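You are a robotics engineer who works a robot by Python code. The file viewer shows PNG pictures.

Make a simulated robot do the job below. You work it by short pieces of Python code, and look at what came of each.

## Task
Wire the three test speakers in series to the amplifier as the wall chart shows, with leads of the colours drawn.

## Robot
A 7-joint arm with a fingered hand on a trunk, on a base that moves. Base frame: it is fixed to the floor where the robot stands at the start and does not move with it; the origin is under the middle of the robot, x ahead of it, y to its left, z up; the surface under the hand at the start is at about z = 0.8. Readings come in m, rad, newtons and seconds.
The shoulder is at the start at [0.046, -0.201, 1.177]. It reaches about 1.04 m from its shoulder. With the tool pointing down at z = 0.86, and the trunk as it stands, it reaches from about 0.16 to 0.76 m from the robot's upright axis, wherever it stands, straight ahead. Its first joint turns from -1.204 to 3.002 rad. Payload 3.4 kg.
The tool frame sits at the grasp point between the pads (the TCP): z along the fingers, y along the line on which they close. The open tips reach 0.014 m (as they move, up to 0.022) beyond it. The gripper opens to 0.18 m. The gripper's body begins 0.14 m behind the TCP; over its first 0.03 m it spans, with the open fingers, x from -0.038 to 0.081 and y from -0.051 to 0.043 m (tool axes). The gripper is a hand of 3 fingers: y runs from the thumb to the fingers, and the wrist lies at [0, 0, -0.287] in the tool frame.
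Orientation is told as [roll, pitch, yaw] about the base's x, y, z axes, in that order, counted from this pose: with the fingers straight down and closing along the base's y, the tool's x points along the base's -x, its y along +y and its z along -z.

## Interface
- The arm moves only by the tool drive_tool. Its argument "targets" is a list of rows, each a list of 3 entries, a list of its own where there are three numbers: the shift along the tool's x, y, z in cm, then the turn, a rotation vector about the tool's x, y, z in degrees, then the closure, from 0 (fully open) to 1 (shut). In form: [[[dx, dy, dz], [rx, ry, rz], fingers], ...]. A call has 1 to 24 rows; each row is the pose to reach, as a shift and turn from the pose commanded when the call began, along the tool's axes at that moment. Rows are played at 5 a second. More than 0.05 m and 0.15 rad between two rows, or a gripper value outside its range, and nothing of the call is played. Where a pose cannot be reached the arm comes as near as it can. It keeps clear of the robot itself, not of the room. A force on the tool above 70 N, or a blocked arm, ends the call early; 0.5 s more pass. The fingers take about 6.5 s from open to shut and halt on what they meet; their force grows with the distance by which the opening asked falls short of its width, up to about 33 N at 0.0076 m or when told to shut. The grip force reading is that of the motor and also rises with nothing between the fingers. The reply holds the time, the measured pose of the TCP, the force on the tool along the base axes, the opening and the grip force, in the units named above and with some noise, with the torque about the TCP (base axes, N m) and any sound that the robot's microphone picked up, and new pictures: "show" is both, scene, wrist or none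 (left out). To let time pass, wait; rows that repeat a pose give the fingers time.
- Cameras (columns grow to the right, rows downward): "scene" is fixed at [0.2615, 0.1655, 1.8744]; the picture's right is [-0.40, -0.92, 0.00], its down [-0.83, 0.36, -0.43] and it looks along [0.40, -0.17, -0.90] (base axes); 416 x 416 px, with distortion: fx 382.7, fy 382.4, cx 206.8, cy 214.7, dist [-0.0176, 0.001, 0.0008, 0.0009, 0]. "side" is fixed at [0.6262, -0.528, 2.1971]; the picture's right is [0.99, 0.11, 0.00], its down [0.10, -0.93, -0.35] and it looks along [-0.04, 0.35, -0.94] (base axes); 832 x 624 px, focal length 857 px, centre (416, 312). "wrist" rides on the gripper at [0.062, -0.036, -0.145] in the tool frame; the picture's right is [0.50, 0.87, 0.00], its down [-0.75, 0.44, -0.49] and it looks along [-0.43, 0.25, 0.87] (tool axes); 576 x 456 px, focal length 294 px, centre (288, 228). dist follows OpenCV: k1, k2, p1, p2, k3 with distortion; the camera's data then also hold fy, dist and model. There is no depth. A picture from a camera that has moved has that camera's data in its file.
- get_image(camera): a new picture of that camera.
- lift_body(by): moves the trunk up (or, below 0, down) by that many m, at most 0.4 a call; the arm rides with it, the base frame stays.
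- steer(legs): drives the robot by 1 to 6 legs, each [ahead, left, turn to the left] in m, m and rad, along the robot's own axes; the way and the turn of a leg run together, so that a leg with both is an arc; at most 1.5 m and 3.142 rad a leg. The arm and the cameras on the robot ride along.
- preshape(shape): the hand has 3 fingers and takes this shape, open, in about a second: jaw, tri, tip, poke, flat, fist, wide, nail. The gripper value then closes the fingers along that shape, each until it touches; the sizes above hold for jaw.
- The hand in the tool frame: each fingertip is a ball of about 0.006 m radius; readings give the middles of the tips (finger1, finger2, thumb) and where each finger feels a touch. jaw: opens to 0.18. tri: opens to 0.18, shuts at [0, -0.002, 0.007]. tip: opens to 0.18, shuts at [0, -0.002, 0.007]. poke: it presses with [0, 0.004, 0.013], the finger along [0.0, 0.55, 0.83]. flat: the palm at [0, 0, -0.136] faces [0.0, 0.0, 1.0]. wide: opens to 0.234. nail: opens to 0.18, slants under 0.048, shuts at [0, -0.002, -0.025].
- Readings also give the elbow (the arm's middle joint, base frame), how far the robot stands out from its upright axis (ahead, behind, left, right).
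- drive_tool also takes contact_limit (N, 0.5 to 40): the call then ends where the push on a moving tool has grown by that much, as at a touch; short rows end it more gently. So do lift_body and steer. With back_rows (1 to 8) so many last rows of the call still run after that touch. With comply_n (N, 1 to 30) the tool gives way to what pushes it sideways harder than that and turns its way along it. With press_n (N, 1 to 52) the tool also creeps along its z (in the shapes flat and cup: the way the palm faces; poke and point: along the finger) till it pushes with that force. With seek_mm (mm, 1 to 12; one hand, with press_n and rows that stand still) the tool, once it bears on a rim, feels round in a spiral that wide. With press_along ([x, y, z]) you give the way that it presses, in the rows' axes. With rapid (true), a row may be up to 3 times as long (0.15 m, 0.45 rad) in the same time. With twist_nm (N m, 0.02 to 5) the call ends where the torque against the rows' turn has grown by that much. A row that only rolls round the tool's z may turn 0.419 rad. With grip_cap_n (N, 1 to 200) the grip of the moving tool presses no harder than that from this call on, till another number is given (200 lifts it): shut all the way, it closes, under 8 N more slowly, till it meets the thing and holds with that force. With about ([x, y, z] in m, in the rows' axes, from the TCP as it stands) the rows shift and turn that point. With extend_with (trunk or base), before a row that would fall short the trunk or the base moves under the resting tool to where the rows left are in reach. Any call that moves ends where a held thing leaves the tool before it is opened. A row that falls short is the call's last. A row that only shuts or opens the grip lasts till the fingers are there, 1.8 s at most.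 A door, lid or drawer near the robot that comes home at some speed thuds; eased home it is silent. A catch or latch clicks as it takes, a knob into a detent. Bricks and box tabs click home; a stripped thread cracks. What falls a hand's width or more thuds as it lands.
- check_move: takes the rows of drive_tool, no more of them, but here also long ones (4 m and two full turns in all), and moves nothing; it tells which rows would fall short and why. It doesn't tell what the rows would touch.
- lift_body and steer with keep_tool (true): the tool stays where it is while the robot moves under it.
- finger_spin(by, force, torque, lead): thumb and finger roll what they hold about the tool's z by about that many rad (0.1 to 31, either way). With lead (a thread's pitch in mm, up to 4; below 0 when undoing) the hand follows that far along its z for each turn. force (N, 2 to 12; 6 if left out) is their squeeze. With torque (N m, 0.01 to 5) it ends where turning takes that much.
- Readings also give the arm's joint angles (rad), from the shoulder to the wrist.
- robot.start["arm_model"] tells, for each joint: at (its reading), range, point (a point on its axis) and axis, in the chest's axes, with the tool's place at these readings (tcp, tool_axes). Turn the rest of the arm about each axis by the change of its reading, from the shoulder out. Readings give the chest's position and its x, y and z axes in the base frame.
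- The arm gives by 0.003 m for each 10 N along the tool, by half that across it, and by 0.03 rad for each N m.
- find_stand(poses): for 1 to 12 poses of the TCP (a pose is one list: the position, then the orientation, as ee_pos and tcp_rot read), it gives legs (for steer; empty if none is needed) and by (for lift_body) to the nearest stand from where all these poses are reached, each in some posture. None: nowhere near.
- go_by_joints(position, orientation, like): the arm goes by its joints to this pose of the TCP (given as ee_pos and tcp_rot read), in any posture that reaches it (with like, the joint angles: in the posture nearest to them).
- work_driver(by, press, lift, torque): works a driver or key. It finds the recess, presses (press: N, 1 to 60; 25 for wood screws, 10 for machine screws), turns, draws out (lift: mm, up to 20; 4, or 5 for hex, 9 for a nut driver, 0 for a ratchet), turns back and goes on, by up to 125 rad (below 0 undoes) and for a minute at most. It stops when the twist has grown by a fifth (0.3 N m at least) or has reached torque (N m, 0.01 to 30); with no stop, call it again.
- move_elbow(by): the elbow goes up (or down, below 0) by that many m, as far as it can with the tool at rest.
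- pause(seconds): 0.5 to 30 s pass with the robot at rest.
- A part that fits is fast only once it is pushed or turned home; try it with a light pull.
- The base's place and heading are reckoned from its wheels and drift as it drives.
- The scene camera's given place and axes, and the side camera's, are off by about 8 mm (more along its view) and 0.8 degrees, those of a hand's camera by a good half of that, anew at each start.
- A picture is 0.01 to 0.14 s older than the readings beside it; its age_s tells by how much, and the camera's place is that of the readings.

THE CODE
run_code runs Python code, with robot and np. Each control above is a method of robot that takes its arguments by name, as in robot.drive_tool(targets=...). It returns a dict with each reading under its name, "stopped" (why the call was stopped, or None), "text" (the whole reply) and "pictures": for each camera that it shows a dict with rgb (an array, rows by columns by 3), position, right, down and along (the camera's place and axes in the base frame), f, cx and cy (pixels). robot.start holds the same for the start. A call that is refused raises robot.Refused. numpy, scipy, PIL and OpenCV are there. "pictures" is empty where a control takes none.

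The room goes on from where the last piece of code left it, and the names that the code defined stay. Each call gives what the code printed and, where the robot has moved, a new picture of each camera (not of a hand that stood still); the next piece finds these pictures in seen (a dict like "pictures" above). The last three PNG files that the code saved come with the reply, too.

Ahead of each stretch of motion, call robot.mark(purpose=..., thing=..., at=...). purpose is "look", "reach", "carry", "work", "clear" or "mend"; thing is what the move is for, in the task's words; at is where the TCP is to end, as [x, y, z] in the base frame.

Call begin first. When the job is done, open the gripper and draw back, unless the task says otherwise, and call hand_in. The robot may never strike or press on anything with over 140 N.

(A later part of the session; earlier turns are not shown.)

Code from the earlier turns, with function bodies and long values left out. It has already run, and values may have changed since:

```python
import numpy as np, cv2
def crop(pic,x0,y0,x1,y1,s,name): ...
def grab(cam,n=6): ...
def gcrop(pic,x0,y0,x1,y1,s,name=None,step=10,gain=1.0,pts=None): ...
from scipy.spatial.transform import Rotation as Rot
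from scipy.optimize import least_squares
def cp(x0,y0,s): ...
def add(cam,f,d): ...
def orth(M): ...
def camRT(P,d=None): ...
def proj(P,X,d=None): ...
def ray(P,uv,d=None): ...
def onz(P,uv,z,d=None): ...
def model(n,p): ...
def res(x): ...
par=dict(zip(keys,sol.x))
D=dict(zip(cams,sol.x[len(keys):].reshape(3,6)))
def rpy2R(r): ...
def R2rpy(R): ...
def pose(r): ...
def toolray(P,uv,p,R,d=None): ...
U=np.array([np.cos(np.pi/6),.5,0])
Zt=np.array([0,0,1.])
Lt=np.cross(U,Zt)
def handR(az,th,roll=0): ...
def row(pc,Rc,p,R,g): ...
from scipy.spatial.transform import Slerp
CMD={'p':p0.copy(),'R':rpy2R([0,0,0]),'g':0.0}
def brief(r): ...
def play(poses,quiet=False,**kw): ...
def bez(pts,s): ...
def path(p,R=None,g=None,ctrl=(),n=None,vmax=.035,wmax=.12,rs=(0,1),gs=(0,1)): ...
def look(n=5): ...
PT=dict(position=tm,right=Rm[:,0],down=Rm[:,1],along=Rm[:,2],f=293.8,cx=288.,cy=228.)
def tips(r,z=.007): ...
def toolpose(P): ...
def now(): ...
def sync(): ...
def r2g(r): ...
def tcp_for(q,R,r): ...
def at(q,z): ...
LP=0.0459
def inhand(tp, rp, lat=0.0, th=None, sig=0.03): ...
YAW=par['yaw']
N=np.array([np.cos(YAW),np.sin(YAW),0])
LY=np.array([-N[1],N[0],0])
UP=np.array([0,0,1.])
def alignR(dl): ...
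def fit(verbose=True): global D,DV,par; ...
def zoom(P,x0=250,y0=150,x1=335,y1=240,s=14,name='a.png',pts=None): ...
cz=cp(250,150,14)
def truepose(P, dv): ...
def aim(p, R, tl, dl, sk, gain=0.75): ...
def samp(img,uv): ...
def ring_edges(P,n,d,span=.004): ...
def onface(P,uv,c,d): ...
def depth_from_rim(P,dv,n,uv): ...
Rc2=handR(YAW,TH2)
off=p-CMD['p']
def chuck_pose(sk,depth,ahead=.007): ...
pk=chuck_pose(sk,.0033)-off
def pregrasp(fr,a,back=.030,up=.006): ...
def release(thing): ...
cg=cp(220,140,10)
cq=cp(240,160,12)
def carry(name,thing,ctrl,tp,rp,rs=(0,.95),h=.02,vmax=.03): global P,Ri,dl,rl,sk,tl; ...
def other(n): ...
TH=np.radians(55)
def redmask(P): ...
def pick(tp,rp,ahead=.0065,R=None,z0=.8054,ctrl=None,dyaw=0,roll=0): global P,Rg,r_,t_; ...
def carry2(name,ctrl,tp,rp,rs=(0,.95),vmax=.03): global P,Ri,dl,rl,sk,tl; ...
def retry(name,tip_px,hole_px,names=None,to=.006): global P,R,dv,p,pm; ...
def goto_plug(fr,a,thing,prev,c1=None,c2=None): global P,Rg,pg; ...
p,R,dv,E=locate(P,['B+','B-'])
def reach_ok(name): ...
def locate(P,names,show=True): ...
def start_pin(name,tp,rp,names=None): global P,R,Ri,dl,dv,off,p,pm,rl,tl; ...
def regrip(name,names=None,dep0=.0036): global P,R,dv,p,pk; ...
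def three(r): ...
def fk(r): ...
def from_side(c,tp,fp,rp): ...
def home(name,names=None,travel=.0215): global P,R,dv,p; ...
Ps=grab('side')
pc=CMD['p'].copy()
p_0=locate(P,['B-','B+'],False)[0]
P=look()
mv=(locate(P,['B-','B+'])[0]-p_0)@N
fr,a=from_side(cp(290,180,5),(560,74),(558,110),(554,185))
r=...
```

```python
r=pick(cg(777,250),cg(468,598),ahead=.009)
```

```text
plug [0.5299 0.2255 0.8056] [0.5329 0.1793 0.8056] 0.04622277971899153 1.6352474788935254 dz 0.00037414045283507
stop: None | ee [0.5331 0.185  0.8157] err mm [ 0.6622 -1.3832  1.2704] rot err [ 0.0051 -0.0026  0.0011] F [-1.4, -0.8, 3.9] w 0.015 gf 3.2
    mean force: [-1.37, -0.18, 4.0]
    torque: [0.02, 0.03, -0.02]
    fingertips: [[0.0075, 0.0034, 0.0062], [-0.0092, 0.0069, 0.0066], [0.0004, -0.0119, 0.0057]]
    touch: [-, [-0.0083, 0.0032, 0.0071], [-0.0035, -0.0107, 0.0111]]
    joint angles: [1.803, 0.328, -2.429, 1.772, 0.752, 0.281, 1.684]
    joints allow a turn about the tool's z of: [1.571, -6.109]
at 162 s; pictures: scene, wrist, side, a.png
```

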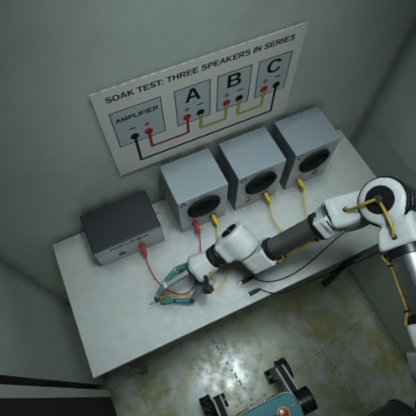

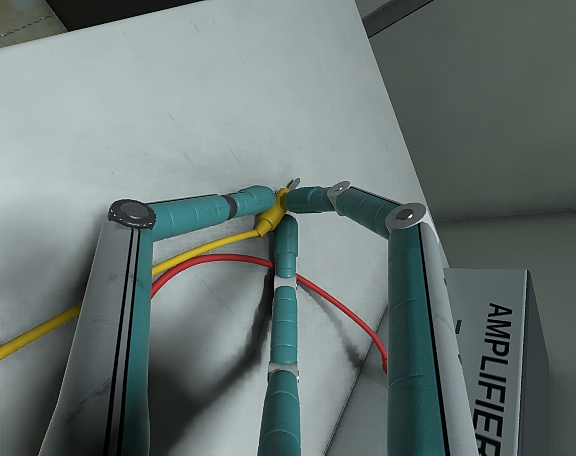

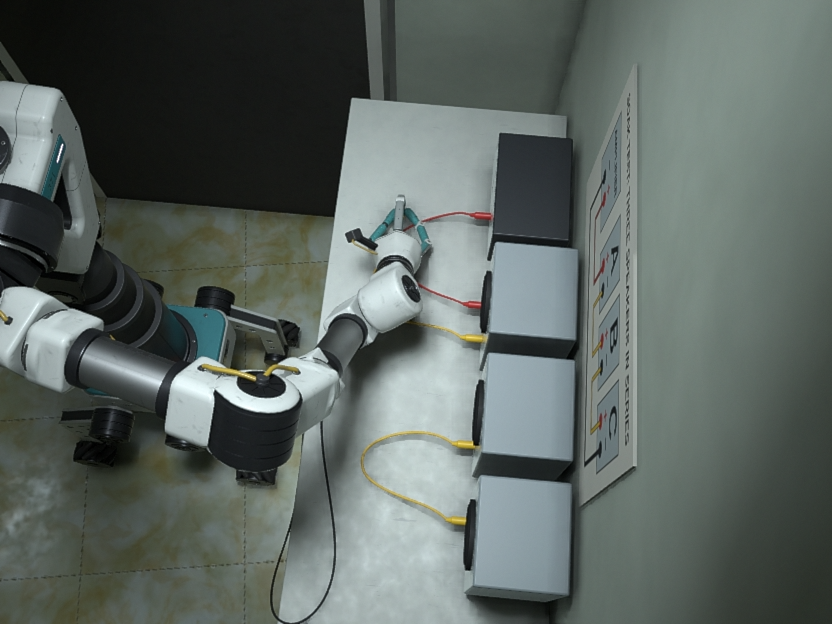

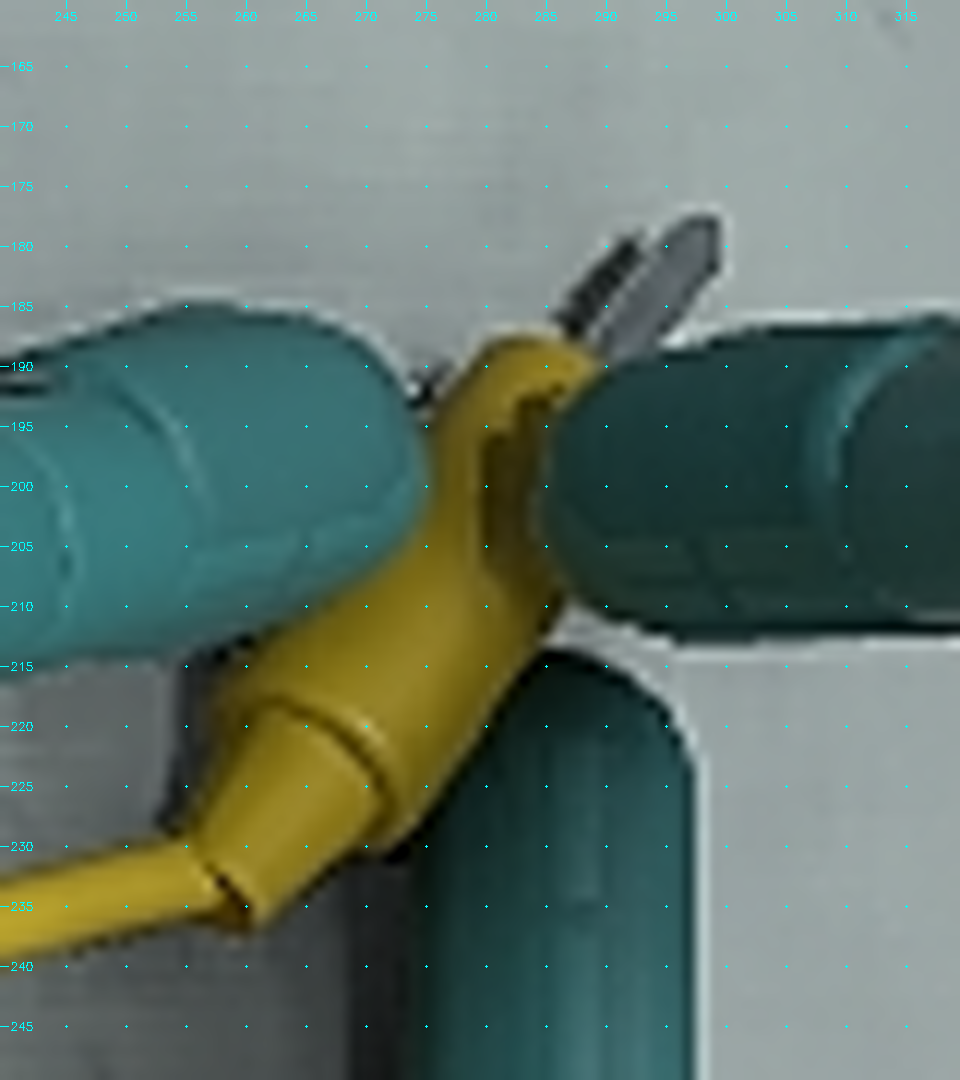

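```python
tl,rl,dl=inhand(cq(714,216),cq(307,773)); sk=model('B+',par)
robot.mark(purpose='carry',thing='first yellow lead, second plug, to speaker B +',at=(sk-alignR(dl)@tl).tolist())
pc=CMD['p'].copy(); mid=np.array([.615,-.04,.99]); Rmid=handR(.4,TH)
print(robot.check_move(targets=[row(pc,CMD['R'],pc+[0,0,.1],CMD['R'],.9),row(pc,CMD['R'],mid,Rmid,.9),row(pc,CMD['R'],sk-.05*N+.01*UP,handR(YAW,TH),.9)])['text'])
ps=[(pc+[0,0,z],CMD['R'],CMD['g']) for z in (.0012,.0035,.008)]
CMD0=dict(CMD); CMD['p']=pc+[0,0,.008]
ps+=path(mid,Rmid,ctrl=[pc+[-.005,0,.09],[.59,.10,1.0]],vmax=.024,rs=(.15,1))
CMD.update(CMD0); print(len(ps))
r=play(ps)
P=look(); zoom(P,pts=proj(PT,np.array([tl,rl]),D['wrist']))
```

```text
in hand: from rear 11.0 lat 0.1 up -0.1 mm, yaw 3.2 pitch -0.2 deg [ 0.1  0.4 -0.  -0.4  0.2  1.8 -0.1 -0. ]
every row is in reach
fingertips at the last pose, as now bent (base frame): [[0.658, -0.172, 0.851], [0.651, -0.182, 0.841], [0.649, -0.161, 0.84]]
21
stop: None | ee [ 0.6154 -0.0416  0.9908] err mm [ 0.4 -1.6  0.8] rot err [ 0.0001 -0.006  -0.0007] F [0.0, -0.6, 0.1] w 0.0144 gf 2.9
    torque: [0.02, 0.01, 0.01]
    fingertips: [[0.0075, 0.0034, 0.0062], [-0.0077, 0.0062, 0.0056], [0.0, -0.0125, 0.0072]]
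    touch: [-, [-0.0071, 0.0025, 0.0069], [-0.0028, -0.0092, 0.0074]]
    joint angles: [1.688, 0.895, -1.859, 2.41, 0.396, -1.107, 2.52]
    joints allow a turn about the tool's z of: [2.094, -5.934]
at 167 s; pictures: scene, wrist, side, a.png
```

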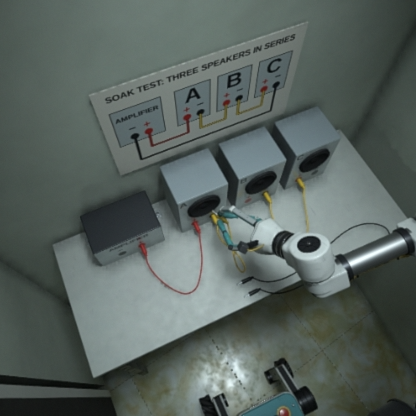

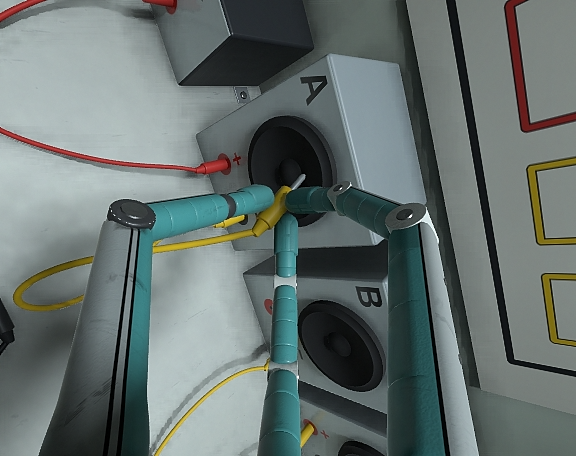

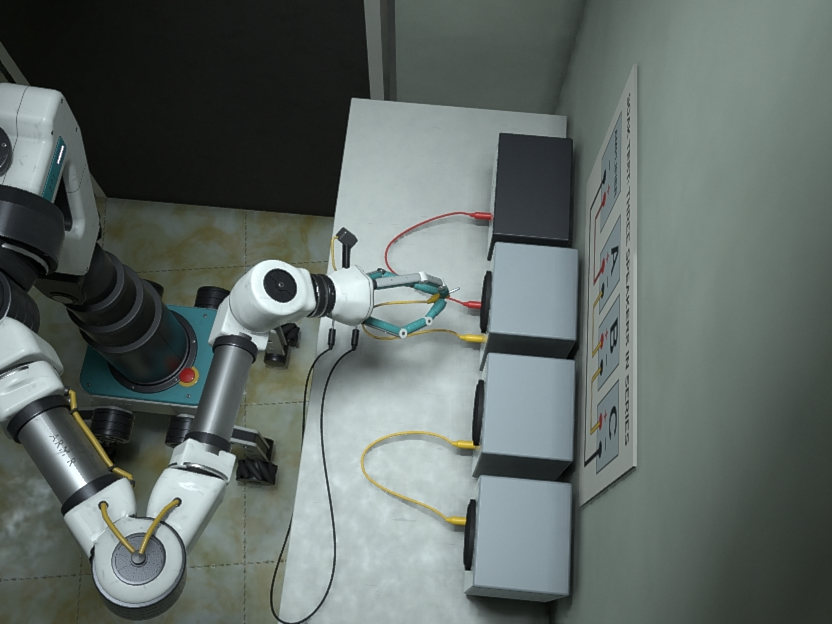

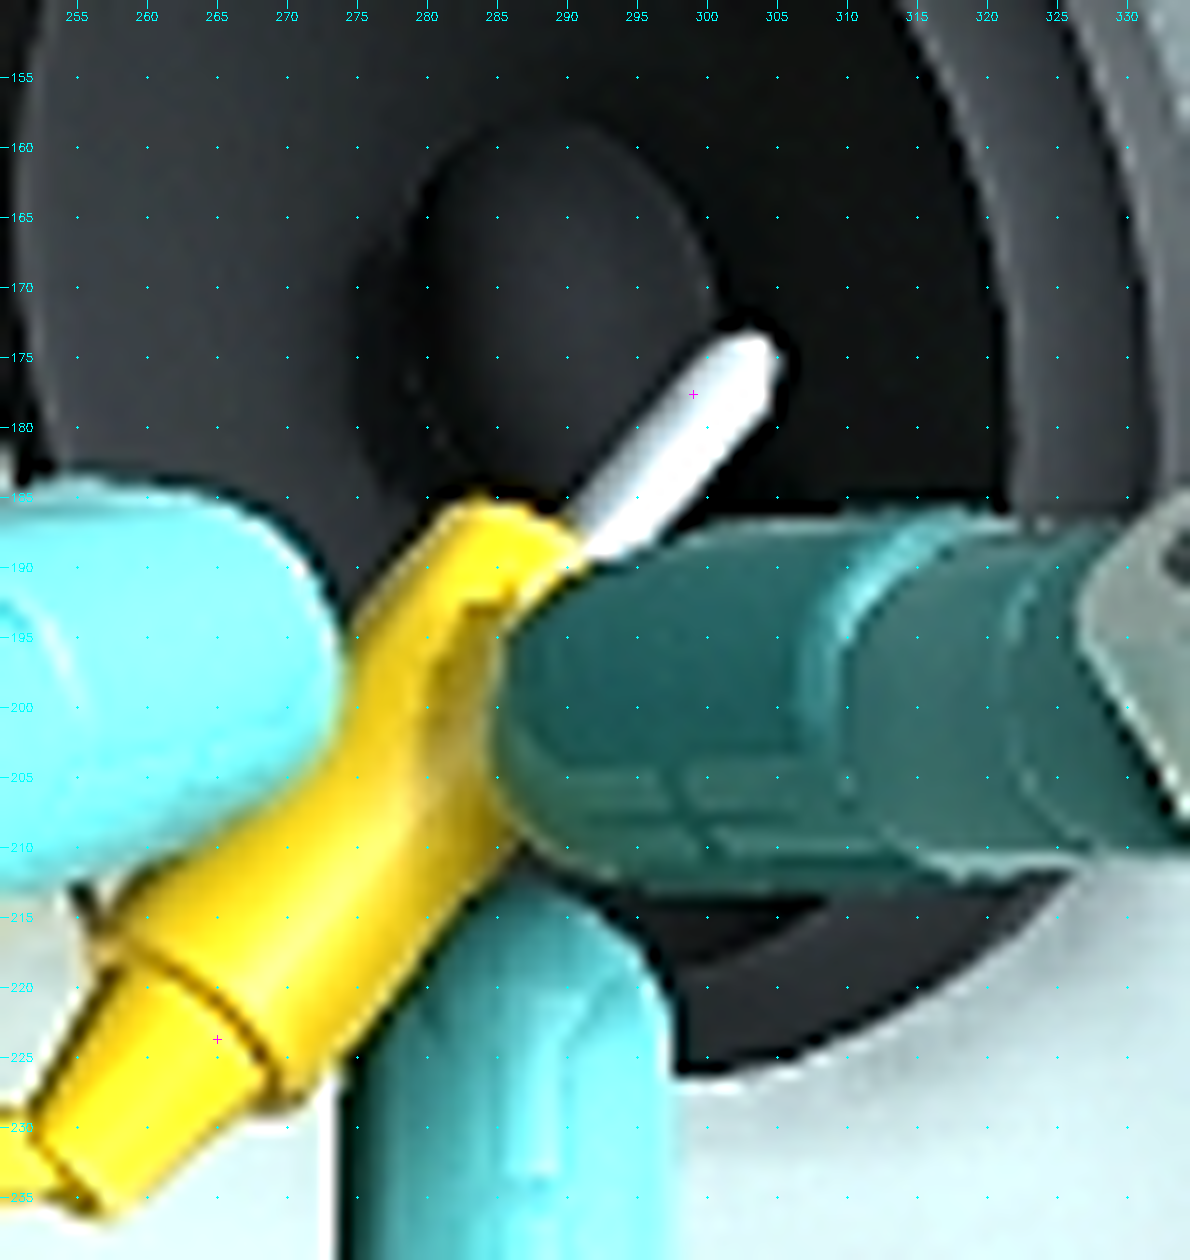

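```python
_inhand=inhand
def inhand(tp,rp,lat=0.0,th=None):
    th=TH if th is None else th
    fw=U*np.cos(th)+Zt*np.sin(th); up=U*np.sin(th)-Zt*np.cos(th); o=-.0062*U+.007*Zt
    def m(x):
        d=fw+x[3]*Lt+x[4]*up; d/=np.linalg.norm(d); b=o+x[1]*Lt+x[2]*up
        return b+(LP-x[0])*d,b-x[0]*d,d
    def rs(x):
        t,r,d=m(x); return np.r_[(proj(PT,t,D['wrist'])-tp)/.4,(proj(PT,r,D['wrist'])-rp)/.5,(x[1]-lat)/.0004,x[3]/.03,x[4]/.2,x[2]/.002]
    s=least_squares(rs,[.007,0,0,0,0],x_scale=[.001,.001,.001,.02,.02])
    print('in hand: from rear %.1f lat %.1f up %.1f mm, yaw %.1f pitch %.1f deg'%(*(s.x[:3]*1e3),*np.degrees(s.x[3:])),s.fun.round(1))
    return m(s.x)
OFF=np.array([-.001,-.001,0])
r=carry2('B+',[[.63,-.19,.97]],cz(769,334),cz(192,1030),rs=(0,.85),vmax=.02)
```

```text
in hand: from rear 9.8 lat 0.3 up -1.1 mm, yaw 5.3 pitch 10.7 deg [ 0.1  0.9  0.2 -0.6  0.7  3.1  0.9 -0.6]
rows 15
stop: None | ee [ 0.6495 -0.1709  0.849 ] err mm [-0.6655 -1.5416  0.9525] rot err [ 0.0034 -0.0031 -0.0012] F [0.0, -0.2, -0.2] w 0.0144 gf 3.2
    torque: [-0.01, 0.0, -0.04]
    fingertips: [[0.0075, 0.0034, 0.0062], [-0.0077, 0.0062, 0.0056], [0.0, -0.0125, 0.0072]]
    touch: [-, [-0.0065, 0.0025, 0.0065], [-0.003, -0.0085, 0.0072]]
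    joint angles: [1.525, 0.887, -1.93, 2.204, 0.394, -1.285, 2.765]
    joints allow a turn about the tool's z of: [1.92, -6.109]
at 173 s; pictures: scene, wrist, side, a.png
```

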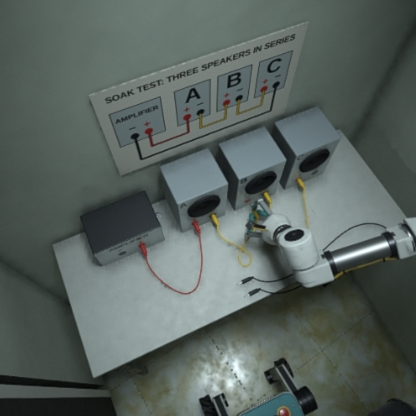

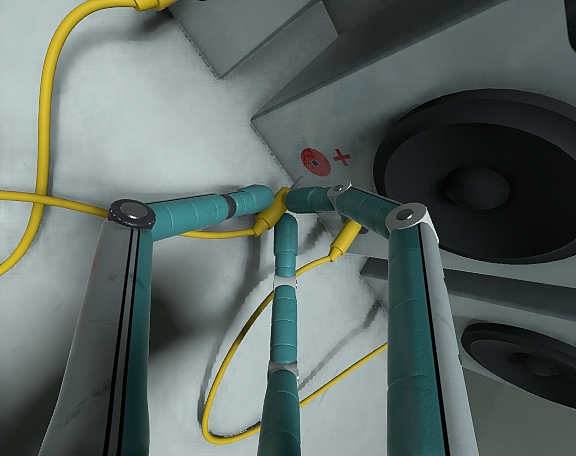

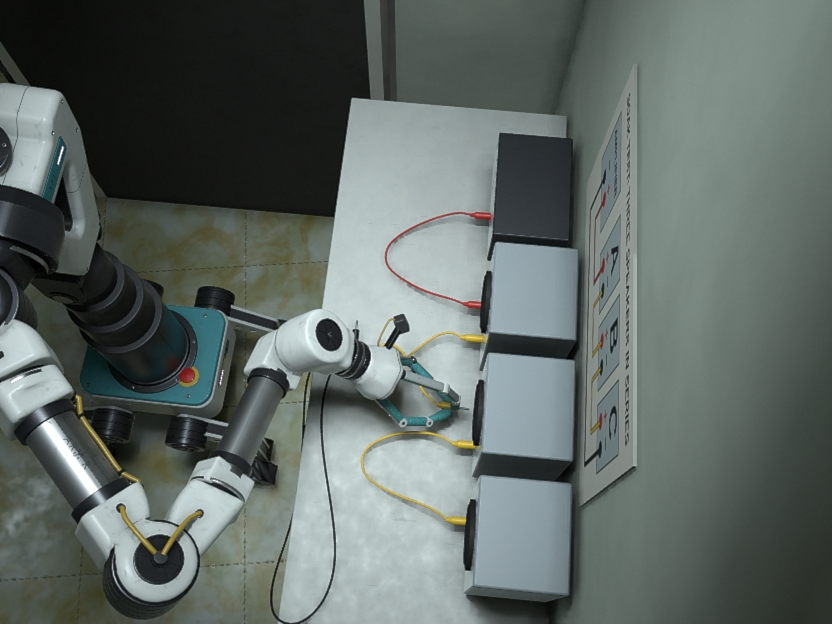

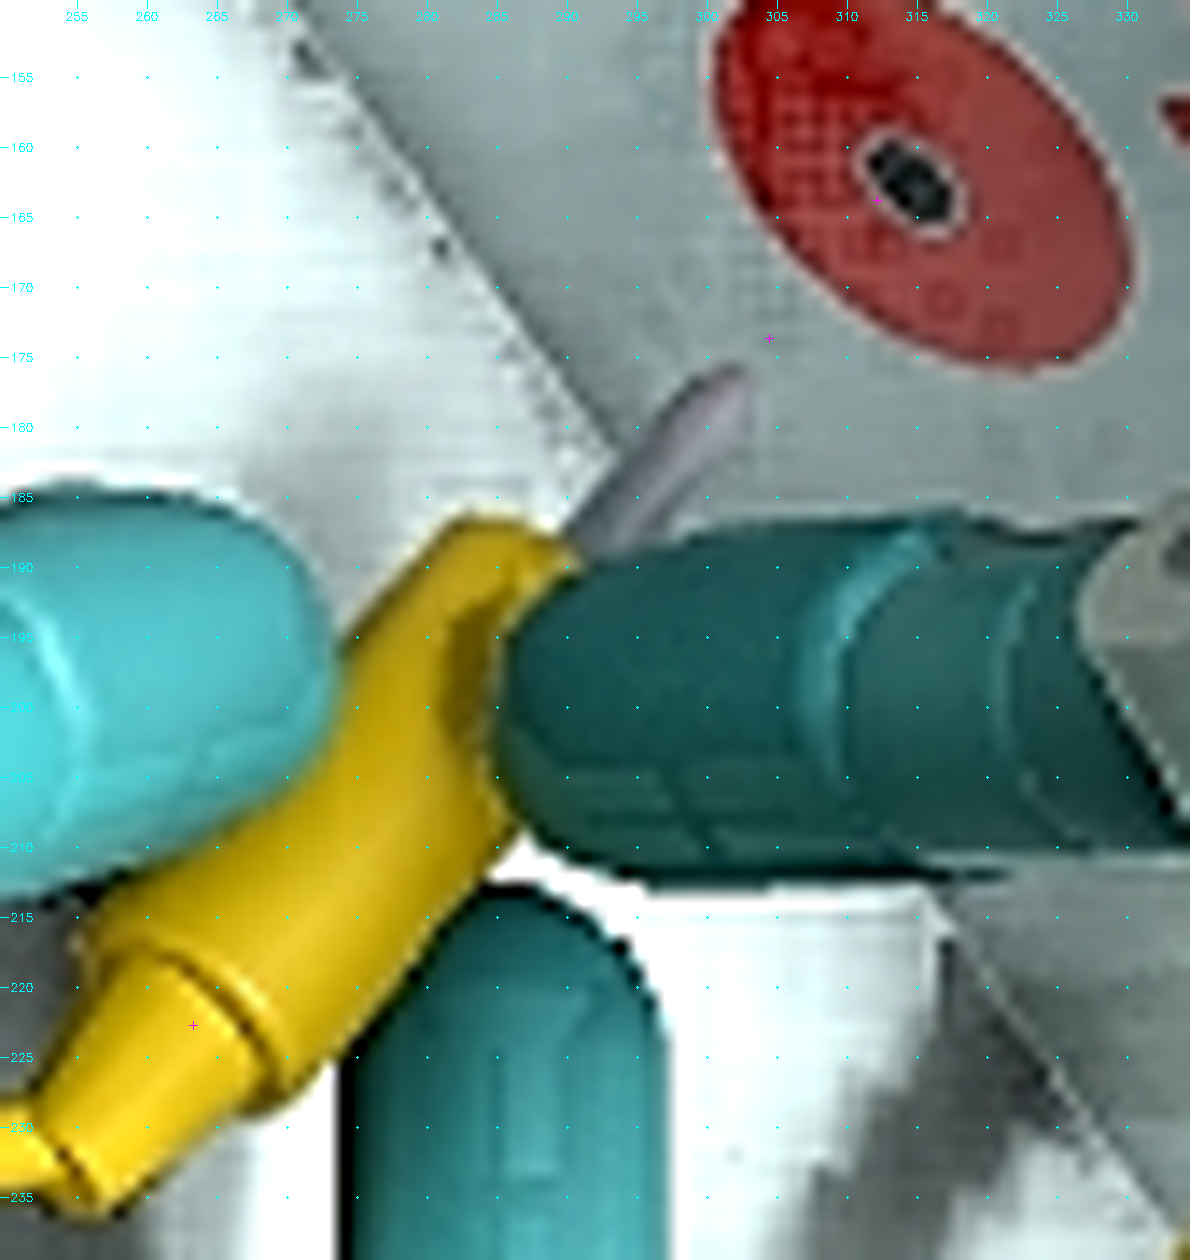

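```python
tl,rl,dl=inhand(cz(749,369),cz(180,1026)); p,R,dv,E=locate(P,['B+','B-'])
Ps=grab('side'); pts=proj(Ps,np.array([p+R@tl,p+R@rl,model('B+',par),model('B-',par)-.0286*N,model('A-',par)-.0286*N]),D['side'])
print(np.array([N,LY,UP])@(model('B+',par)-p-R@tl)*1e3,np.degrees(np.array([LY,UP])@(R@dl)))
gcrop(Ps,415,375,495,455,13,'a.png',step=5,pts=pts)
```

```text
in hand: from rear 9.9 lat 0.2 up -1.8 mm, yaw 3.0 pitch 8.0 deg [ 0.1  0.5  0.2 -0.2  0.6  1.7  0.7 -0.9]
rings {'B+': 72, 'B-': 24} dv mm [-1.8854  0.9259 -0.0379] dr 0.07 res 0.4 tool-cmd mm [-1.6619 -0.5113 -0.2138]
[13.0101  0.9026  2.4813] [-2.1892 -2.4591]
at 173 s; pictures: a.png
```

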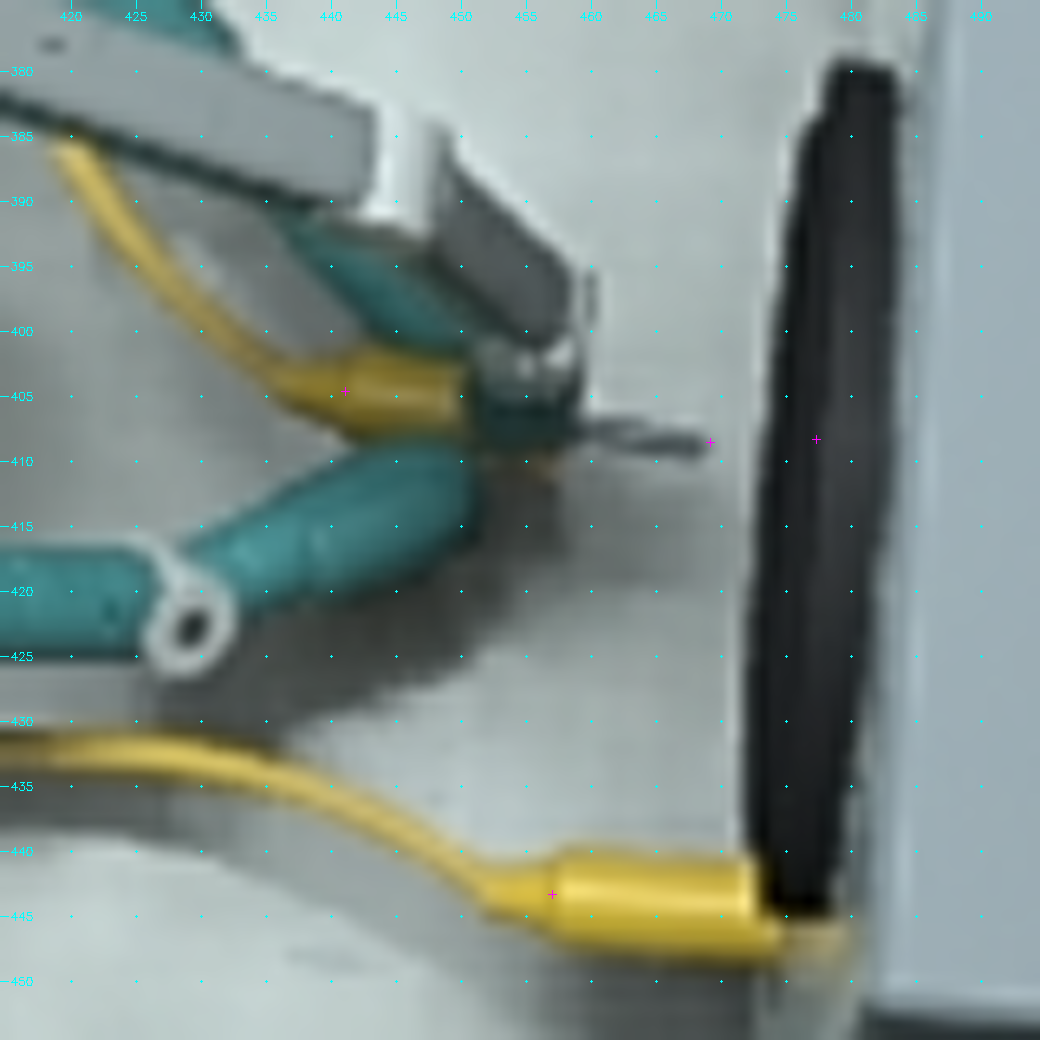

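```python
_aim=aim
GAIN=1.3
def aim(p,R,tl,dl,sk,gain=None): return _aim(p,R,tl,dl,sk,GAIN)
r=start_pin('B+',cz(749,369),cz(180,1026))
```

```text
in hand: from rear 9.9 lat 0.2 up -1.8 mm, yaw 3.0 pitch 8.0 deg [ 0.1  0.5  0.2 -0.2  0.6  1.7  0.7 -0.9]
rings {'B+': 72, 'B-': 24} dv mm [-1.8854  0.9259 -0.0379] dr 0.07 res 0.4 tool-cmd mm [-1.6619 -0.5113 -0.2138]
hole - tip mm [13.0101  1.7026  3.5813] dir [-2.1892 -2.4591]
rings {'B+': 57, 'B-': 50} dv mm [-1.7624  0.4747 -0.8339] dr 0.09 res 0.27 tool-cmd mm [-1.405  -1.4392 -0.5063]
at mouth: hole - tip mm [3.798  1.01   0.4273]
stop: None | ee [ 0.6673 -0.1701  0.8503] err mm [-0.6893 -1.9677  0.2773] rot err [-0.0014  0.0021 -0.0015] F [-1.7, 0.7, -0.7] w 0.0145 gf 3.3
    torque: [-0.01, -0.01, 0.01]
    fingertips: [[0.0075, 0.0034, 0.0062], [-0.0083, 0.0064, 0.0057], [0.0, -0.0125, 0.0072]]
    touch: [-, [-0.0068, 0.0019, 0.0068], [-0.0033, -0.0089, 0.0074]]
    joint angles: [1.527, 0.894, -1.958, 2.166, 0.316, -1.204, 2.752]
    joints allow a turn about the tool's z of: [2.094, -6.109]
rings {'B+': 42, 'B-': 50} dv mm [-1.1914  0.5274 -0.0796] dr 0.08 res 0.26 tool-cmd mm [-2.22   -0.5331 -0.2157]
travel past mouth 0.004901629908844571
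at 177 s; pictures: scene, wrist, side, b.png, a.png
```

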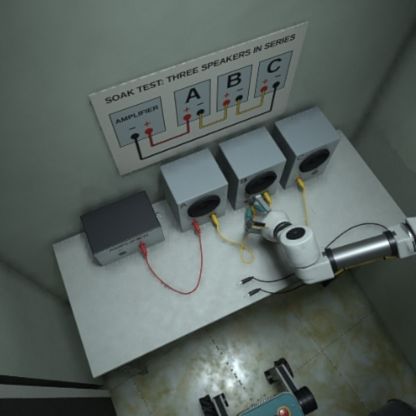

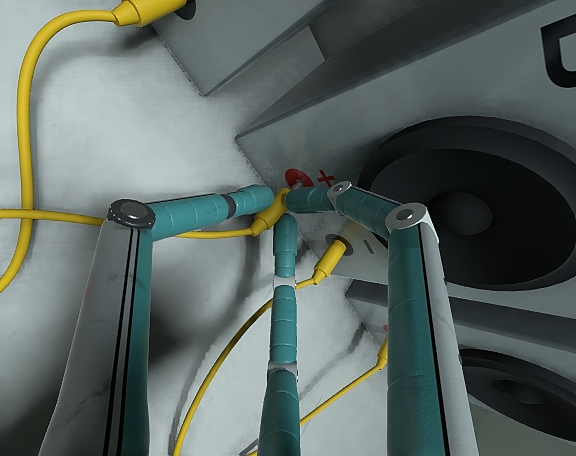

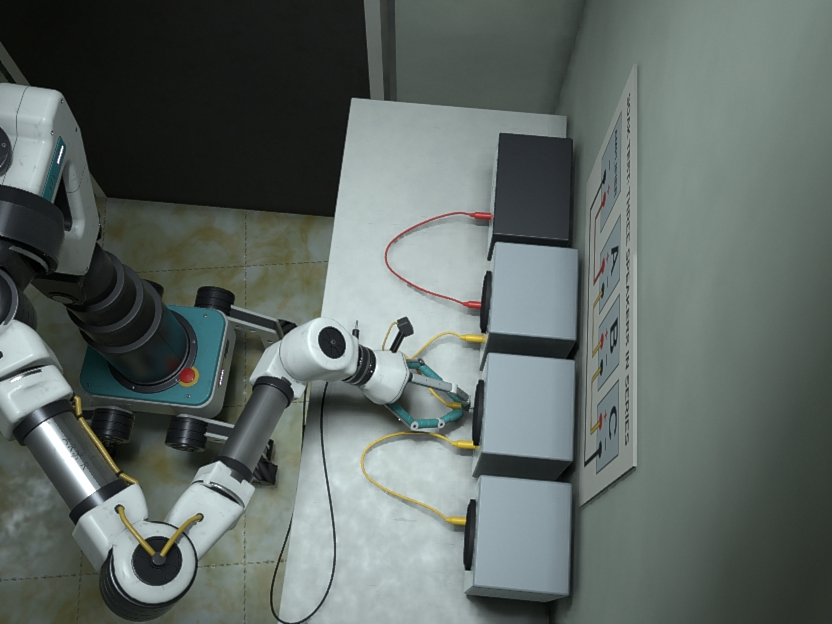

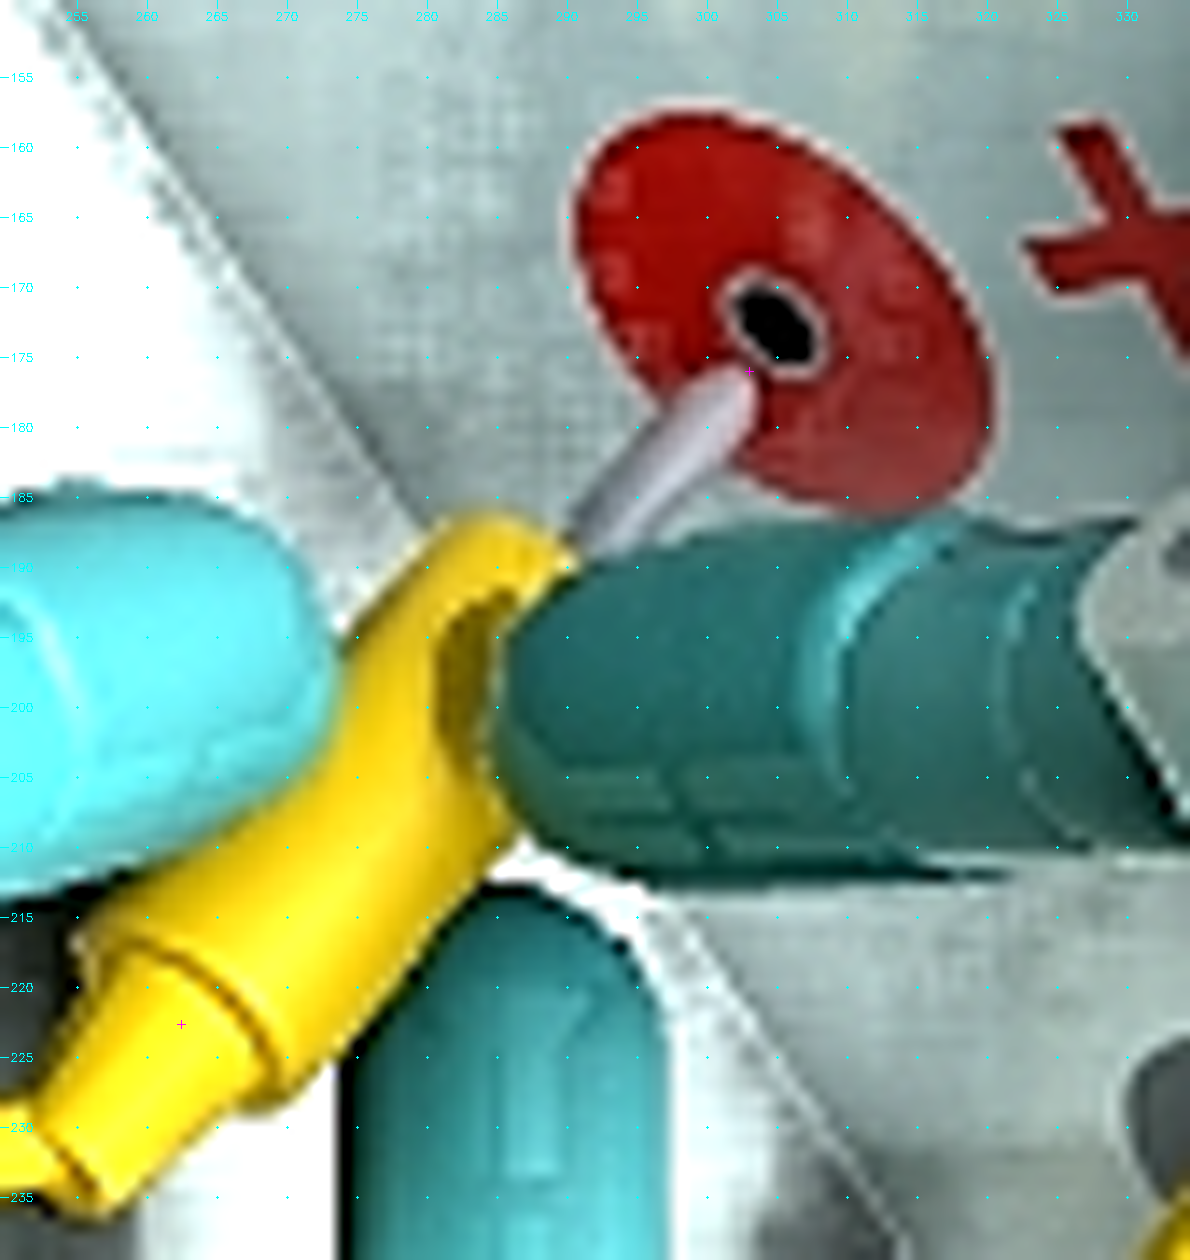

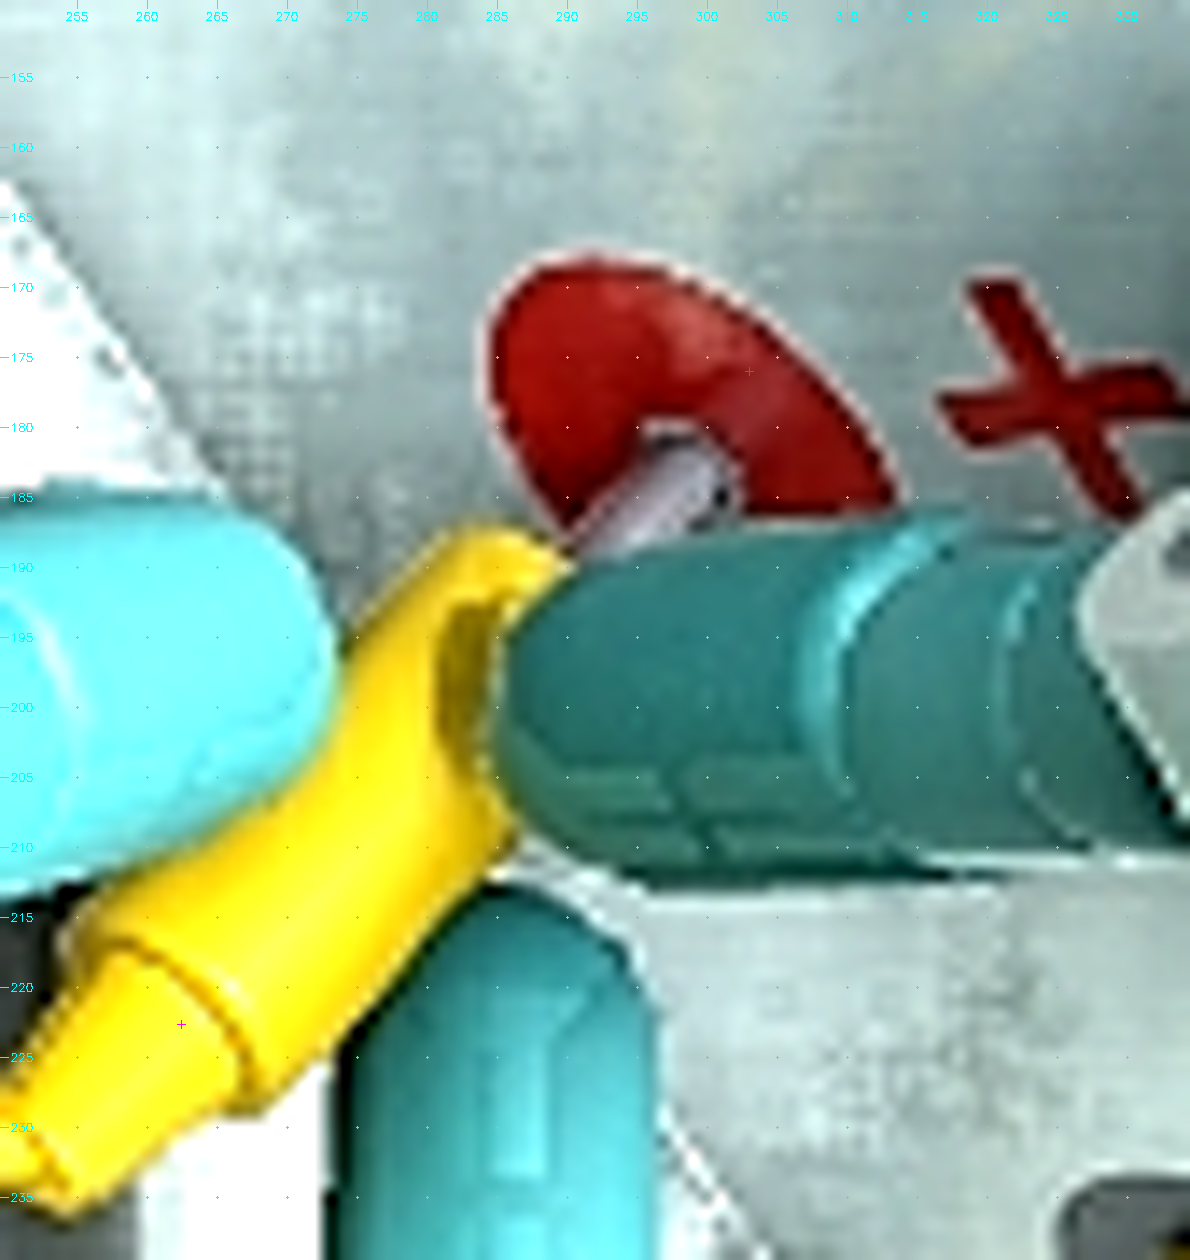

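```python
def regrip(name,names=None,dep0=.0036):
    global pk,P,p,R,dv
    names=names or [name,other(name)]; sk=model(name,par)
    o=.5*(p-CMD['p']+off); o=o-(o@N)*N+(off@N)*N
    pk=chuck_pose(sk,dep0,.0078)-o+.0004*UP; R1=CMD['R']; sl=Slerp([0,1],Rot.from_matrix([R1,Rc2]))
    pl=-.0062*U+.007*Zt; q0=CMD['p']+R1@pl; q1=pk+Rc2@pl; ps=[]
    for s,w,rr in [(0,.15,.0122),(.02,.35,.015),(.15,.55,.0165),(.45,.75,.0165),(.8,.92,.0165),(1,1,.0165)]:
        Rw=sl(w).as_matrix(); ps.append((q0+(q1-q0)*s-Rw@pl,Rw,r2g(rr)))
    ps[0]=(ps[0][0],ps[0][1],r2g(.014))
    ps+=[(pk,Rc2,1.0)]*4
    r=play(ps,grip_cap_n=15)
    P=look(); zoom(P,240,150,335,250,10,'c.png'); p,R,dv,E=locate(P,names); return r
def home(name,names=None,travel=.0215):
    global P,p,R,dv
    names=names or [name,other(name)]; p_0=p.copy()
    robot.mark(purpose='work',thing='plug home in socket '+name.replace('M','amplifier '),at=(pk+.014*N).tolist())
    ss=np.r_[.001,np.linspace(.003,travel-.002,9),travel-.001,travel]
    r=play([(pk+s*N,Rc2,1.0) for s in ss],contact_limit=19)
    P=look(); p,R,dv,E=locate(P,names); s=(p-p_0)@N; print('travel',s)
    F=-np.array(r['contact_force'])@N; e=pk+.0108*N
    if r['stopped']: CMD['p']=pk+(s+F*.00025)*N; e=pk+(s-.0026)*N
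    if 'snap' in r['text']:
        pc=CMD['p'].copy()
        r=play([(pc+k*(e-pc),Rc2,1.0) for k in (.35,.7,.9,1,1)])
        P=look(); p2,R,dv,E=locate(P,names); print('moved in pull',(p2-p)@N)
    zoom(P,240,150,335,250,10,'b.png')
    return r
GAIN=.5
r=regrip('B+')
if three(r): r=home('B+')
Pc=grab('scene'); gcrop(Pc,200,170,416,330,6,'a.png',step=10)
```

```text
stop: None | ee [ 0.659  -0.1691  0.8427] err mm [ 0.4135 -0.0523  1.1329] rot err [ 0.0003 -0.0037 -0.0024] F [0.0, 0.7, 0.3] w 0.0089 gf 10.7
    mean force: [0.15, 0.23, 0.83]
    torque: [0.02, -0.04, -0.02]
    fingertips: [[0.0097, 0.0066, 0.0069], [-0.0097, 0.0058, 0.0071], [0.0, -0.0103, 0.0069]]
    touch: [[0.0064, 0.0042, 0.0091], [-0.0063, 0.0033, 0.0062], [-0.0002, -0.0073, 0.0057]]
    joint angles: [1.143, 0.944, -1.805, 2.1, -0.316, -1.189, 2.869]
    joints allow a turn about the tool's z of: [1.92, -6.283]
rings {'B+': 41, 'B-': 48} dv mm [-0.7452  0.4554 -2.3296] dr 0.07 res 0.25 tool-cmd mm [-1.7467 -0.0605 -0.2131]
stop: None | ee [ 0.6745 -0.17    0.8431] err mm [-5.583  -1.3424  1.5329] rot err [ 0.004  -0.0054 -0.0006] F [-14.9, -2.2, 5.1] w 0.0105 gf 14.7
    torque: [-0.02, -0.11, -0.02]
    fingertips: [[0.0077, 0.0047, 0.0067], [-0.0093, 0.0046, 0.0065], [0.0, -0.0103, 0.0069]]
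    touch: [[0.0061, 0.0028, 0.0104], [-0.0061, 0.003, 0.0058], [-0.0003, -0.0076, 0.006]]
    joint angles: [0.983, 0.92, -1.585, 2.054, -0.3, -1.14, 2.744]
    joints allow a turn about the tool's z of: [1.92, -6.283]
    heard: snap
rings {'B+': 28, 'B-': 48} dv mm [-1.1036  0.7862 -1.5073] dr 0.1 res 0.24 tool-cmd mm [-7.8312 -0.6655  0.6386]
travel 0.0154054477232597
stop: None | ee [ 0.6711 -0.1712  0.8433] err mm [ 1.7153 -2.3483  1.7329] rot err [ 0.0024 -0.0059 -0.0012] F [5.8, -1.2, 0.7] w 0.01 gf 15.3
    torque: [0.0, -0.08, -0.03]
    fingertips: [[0.0084, 0.0043, 0.0067], [-0.0084, 0.0048, 0.0068], [0.0002, -0.0111, 0.0071]]
    touch: [[0.0057, 0.0033, 0.0079], [-0.0059, 0.0032, 0.0053], [-0.0003, -0.0072, 0.0053]]
    joint angles: [0.974, 0.925, -1.58, 2.068, -0.309, -1.152, 2.742]
    joints allow a turn about the tool's z of: [1.92, -6.283]
rings {'B+': 29, 'B-': 51} dv mm [-0.6509  0.8243 -1.5711] dr 0.09 res 0.21 tool-cmd mm [ 0.9024 -0.8775  0.6363]
moved in pull -0.0019716866727726937
at 184 s; pictures: scene, wrist, side, c.png, b.png, a.png
```

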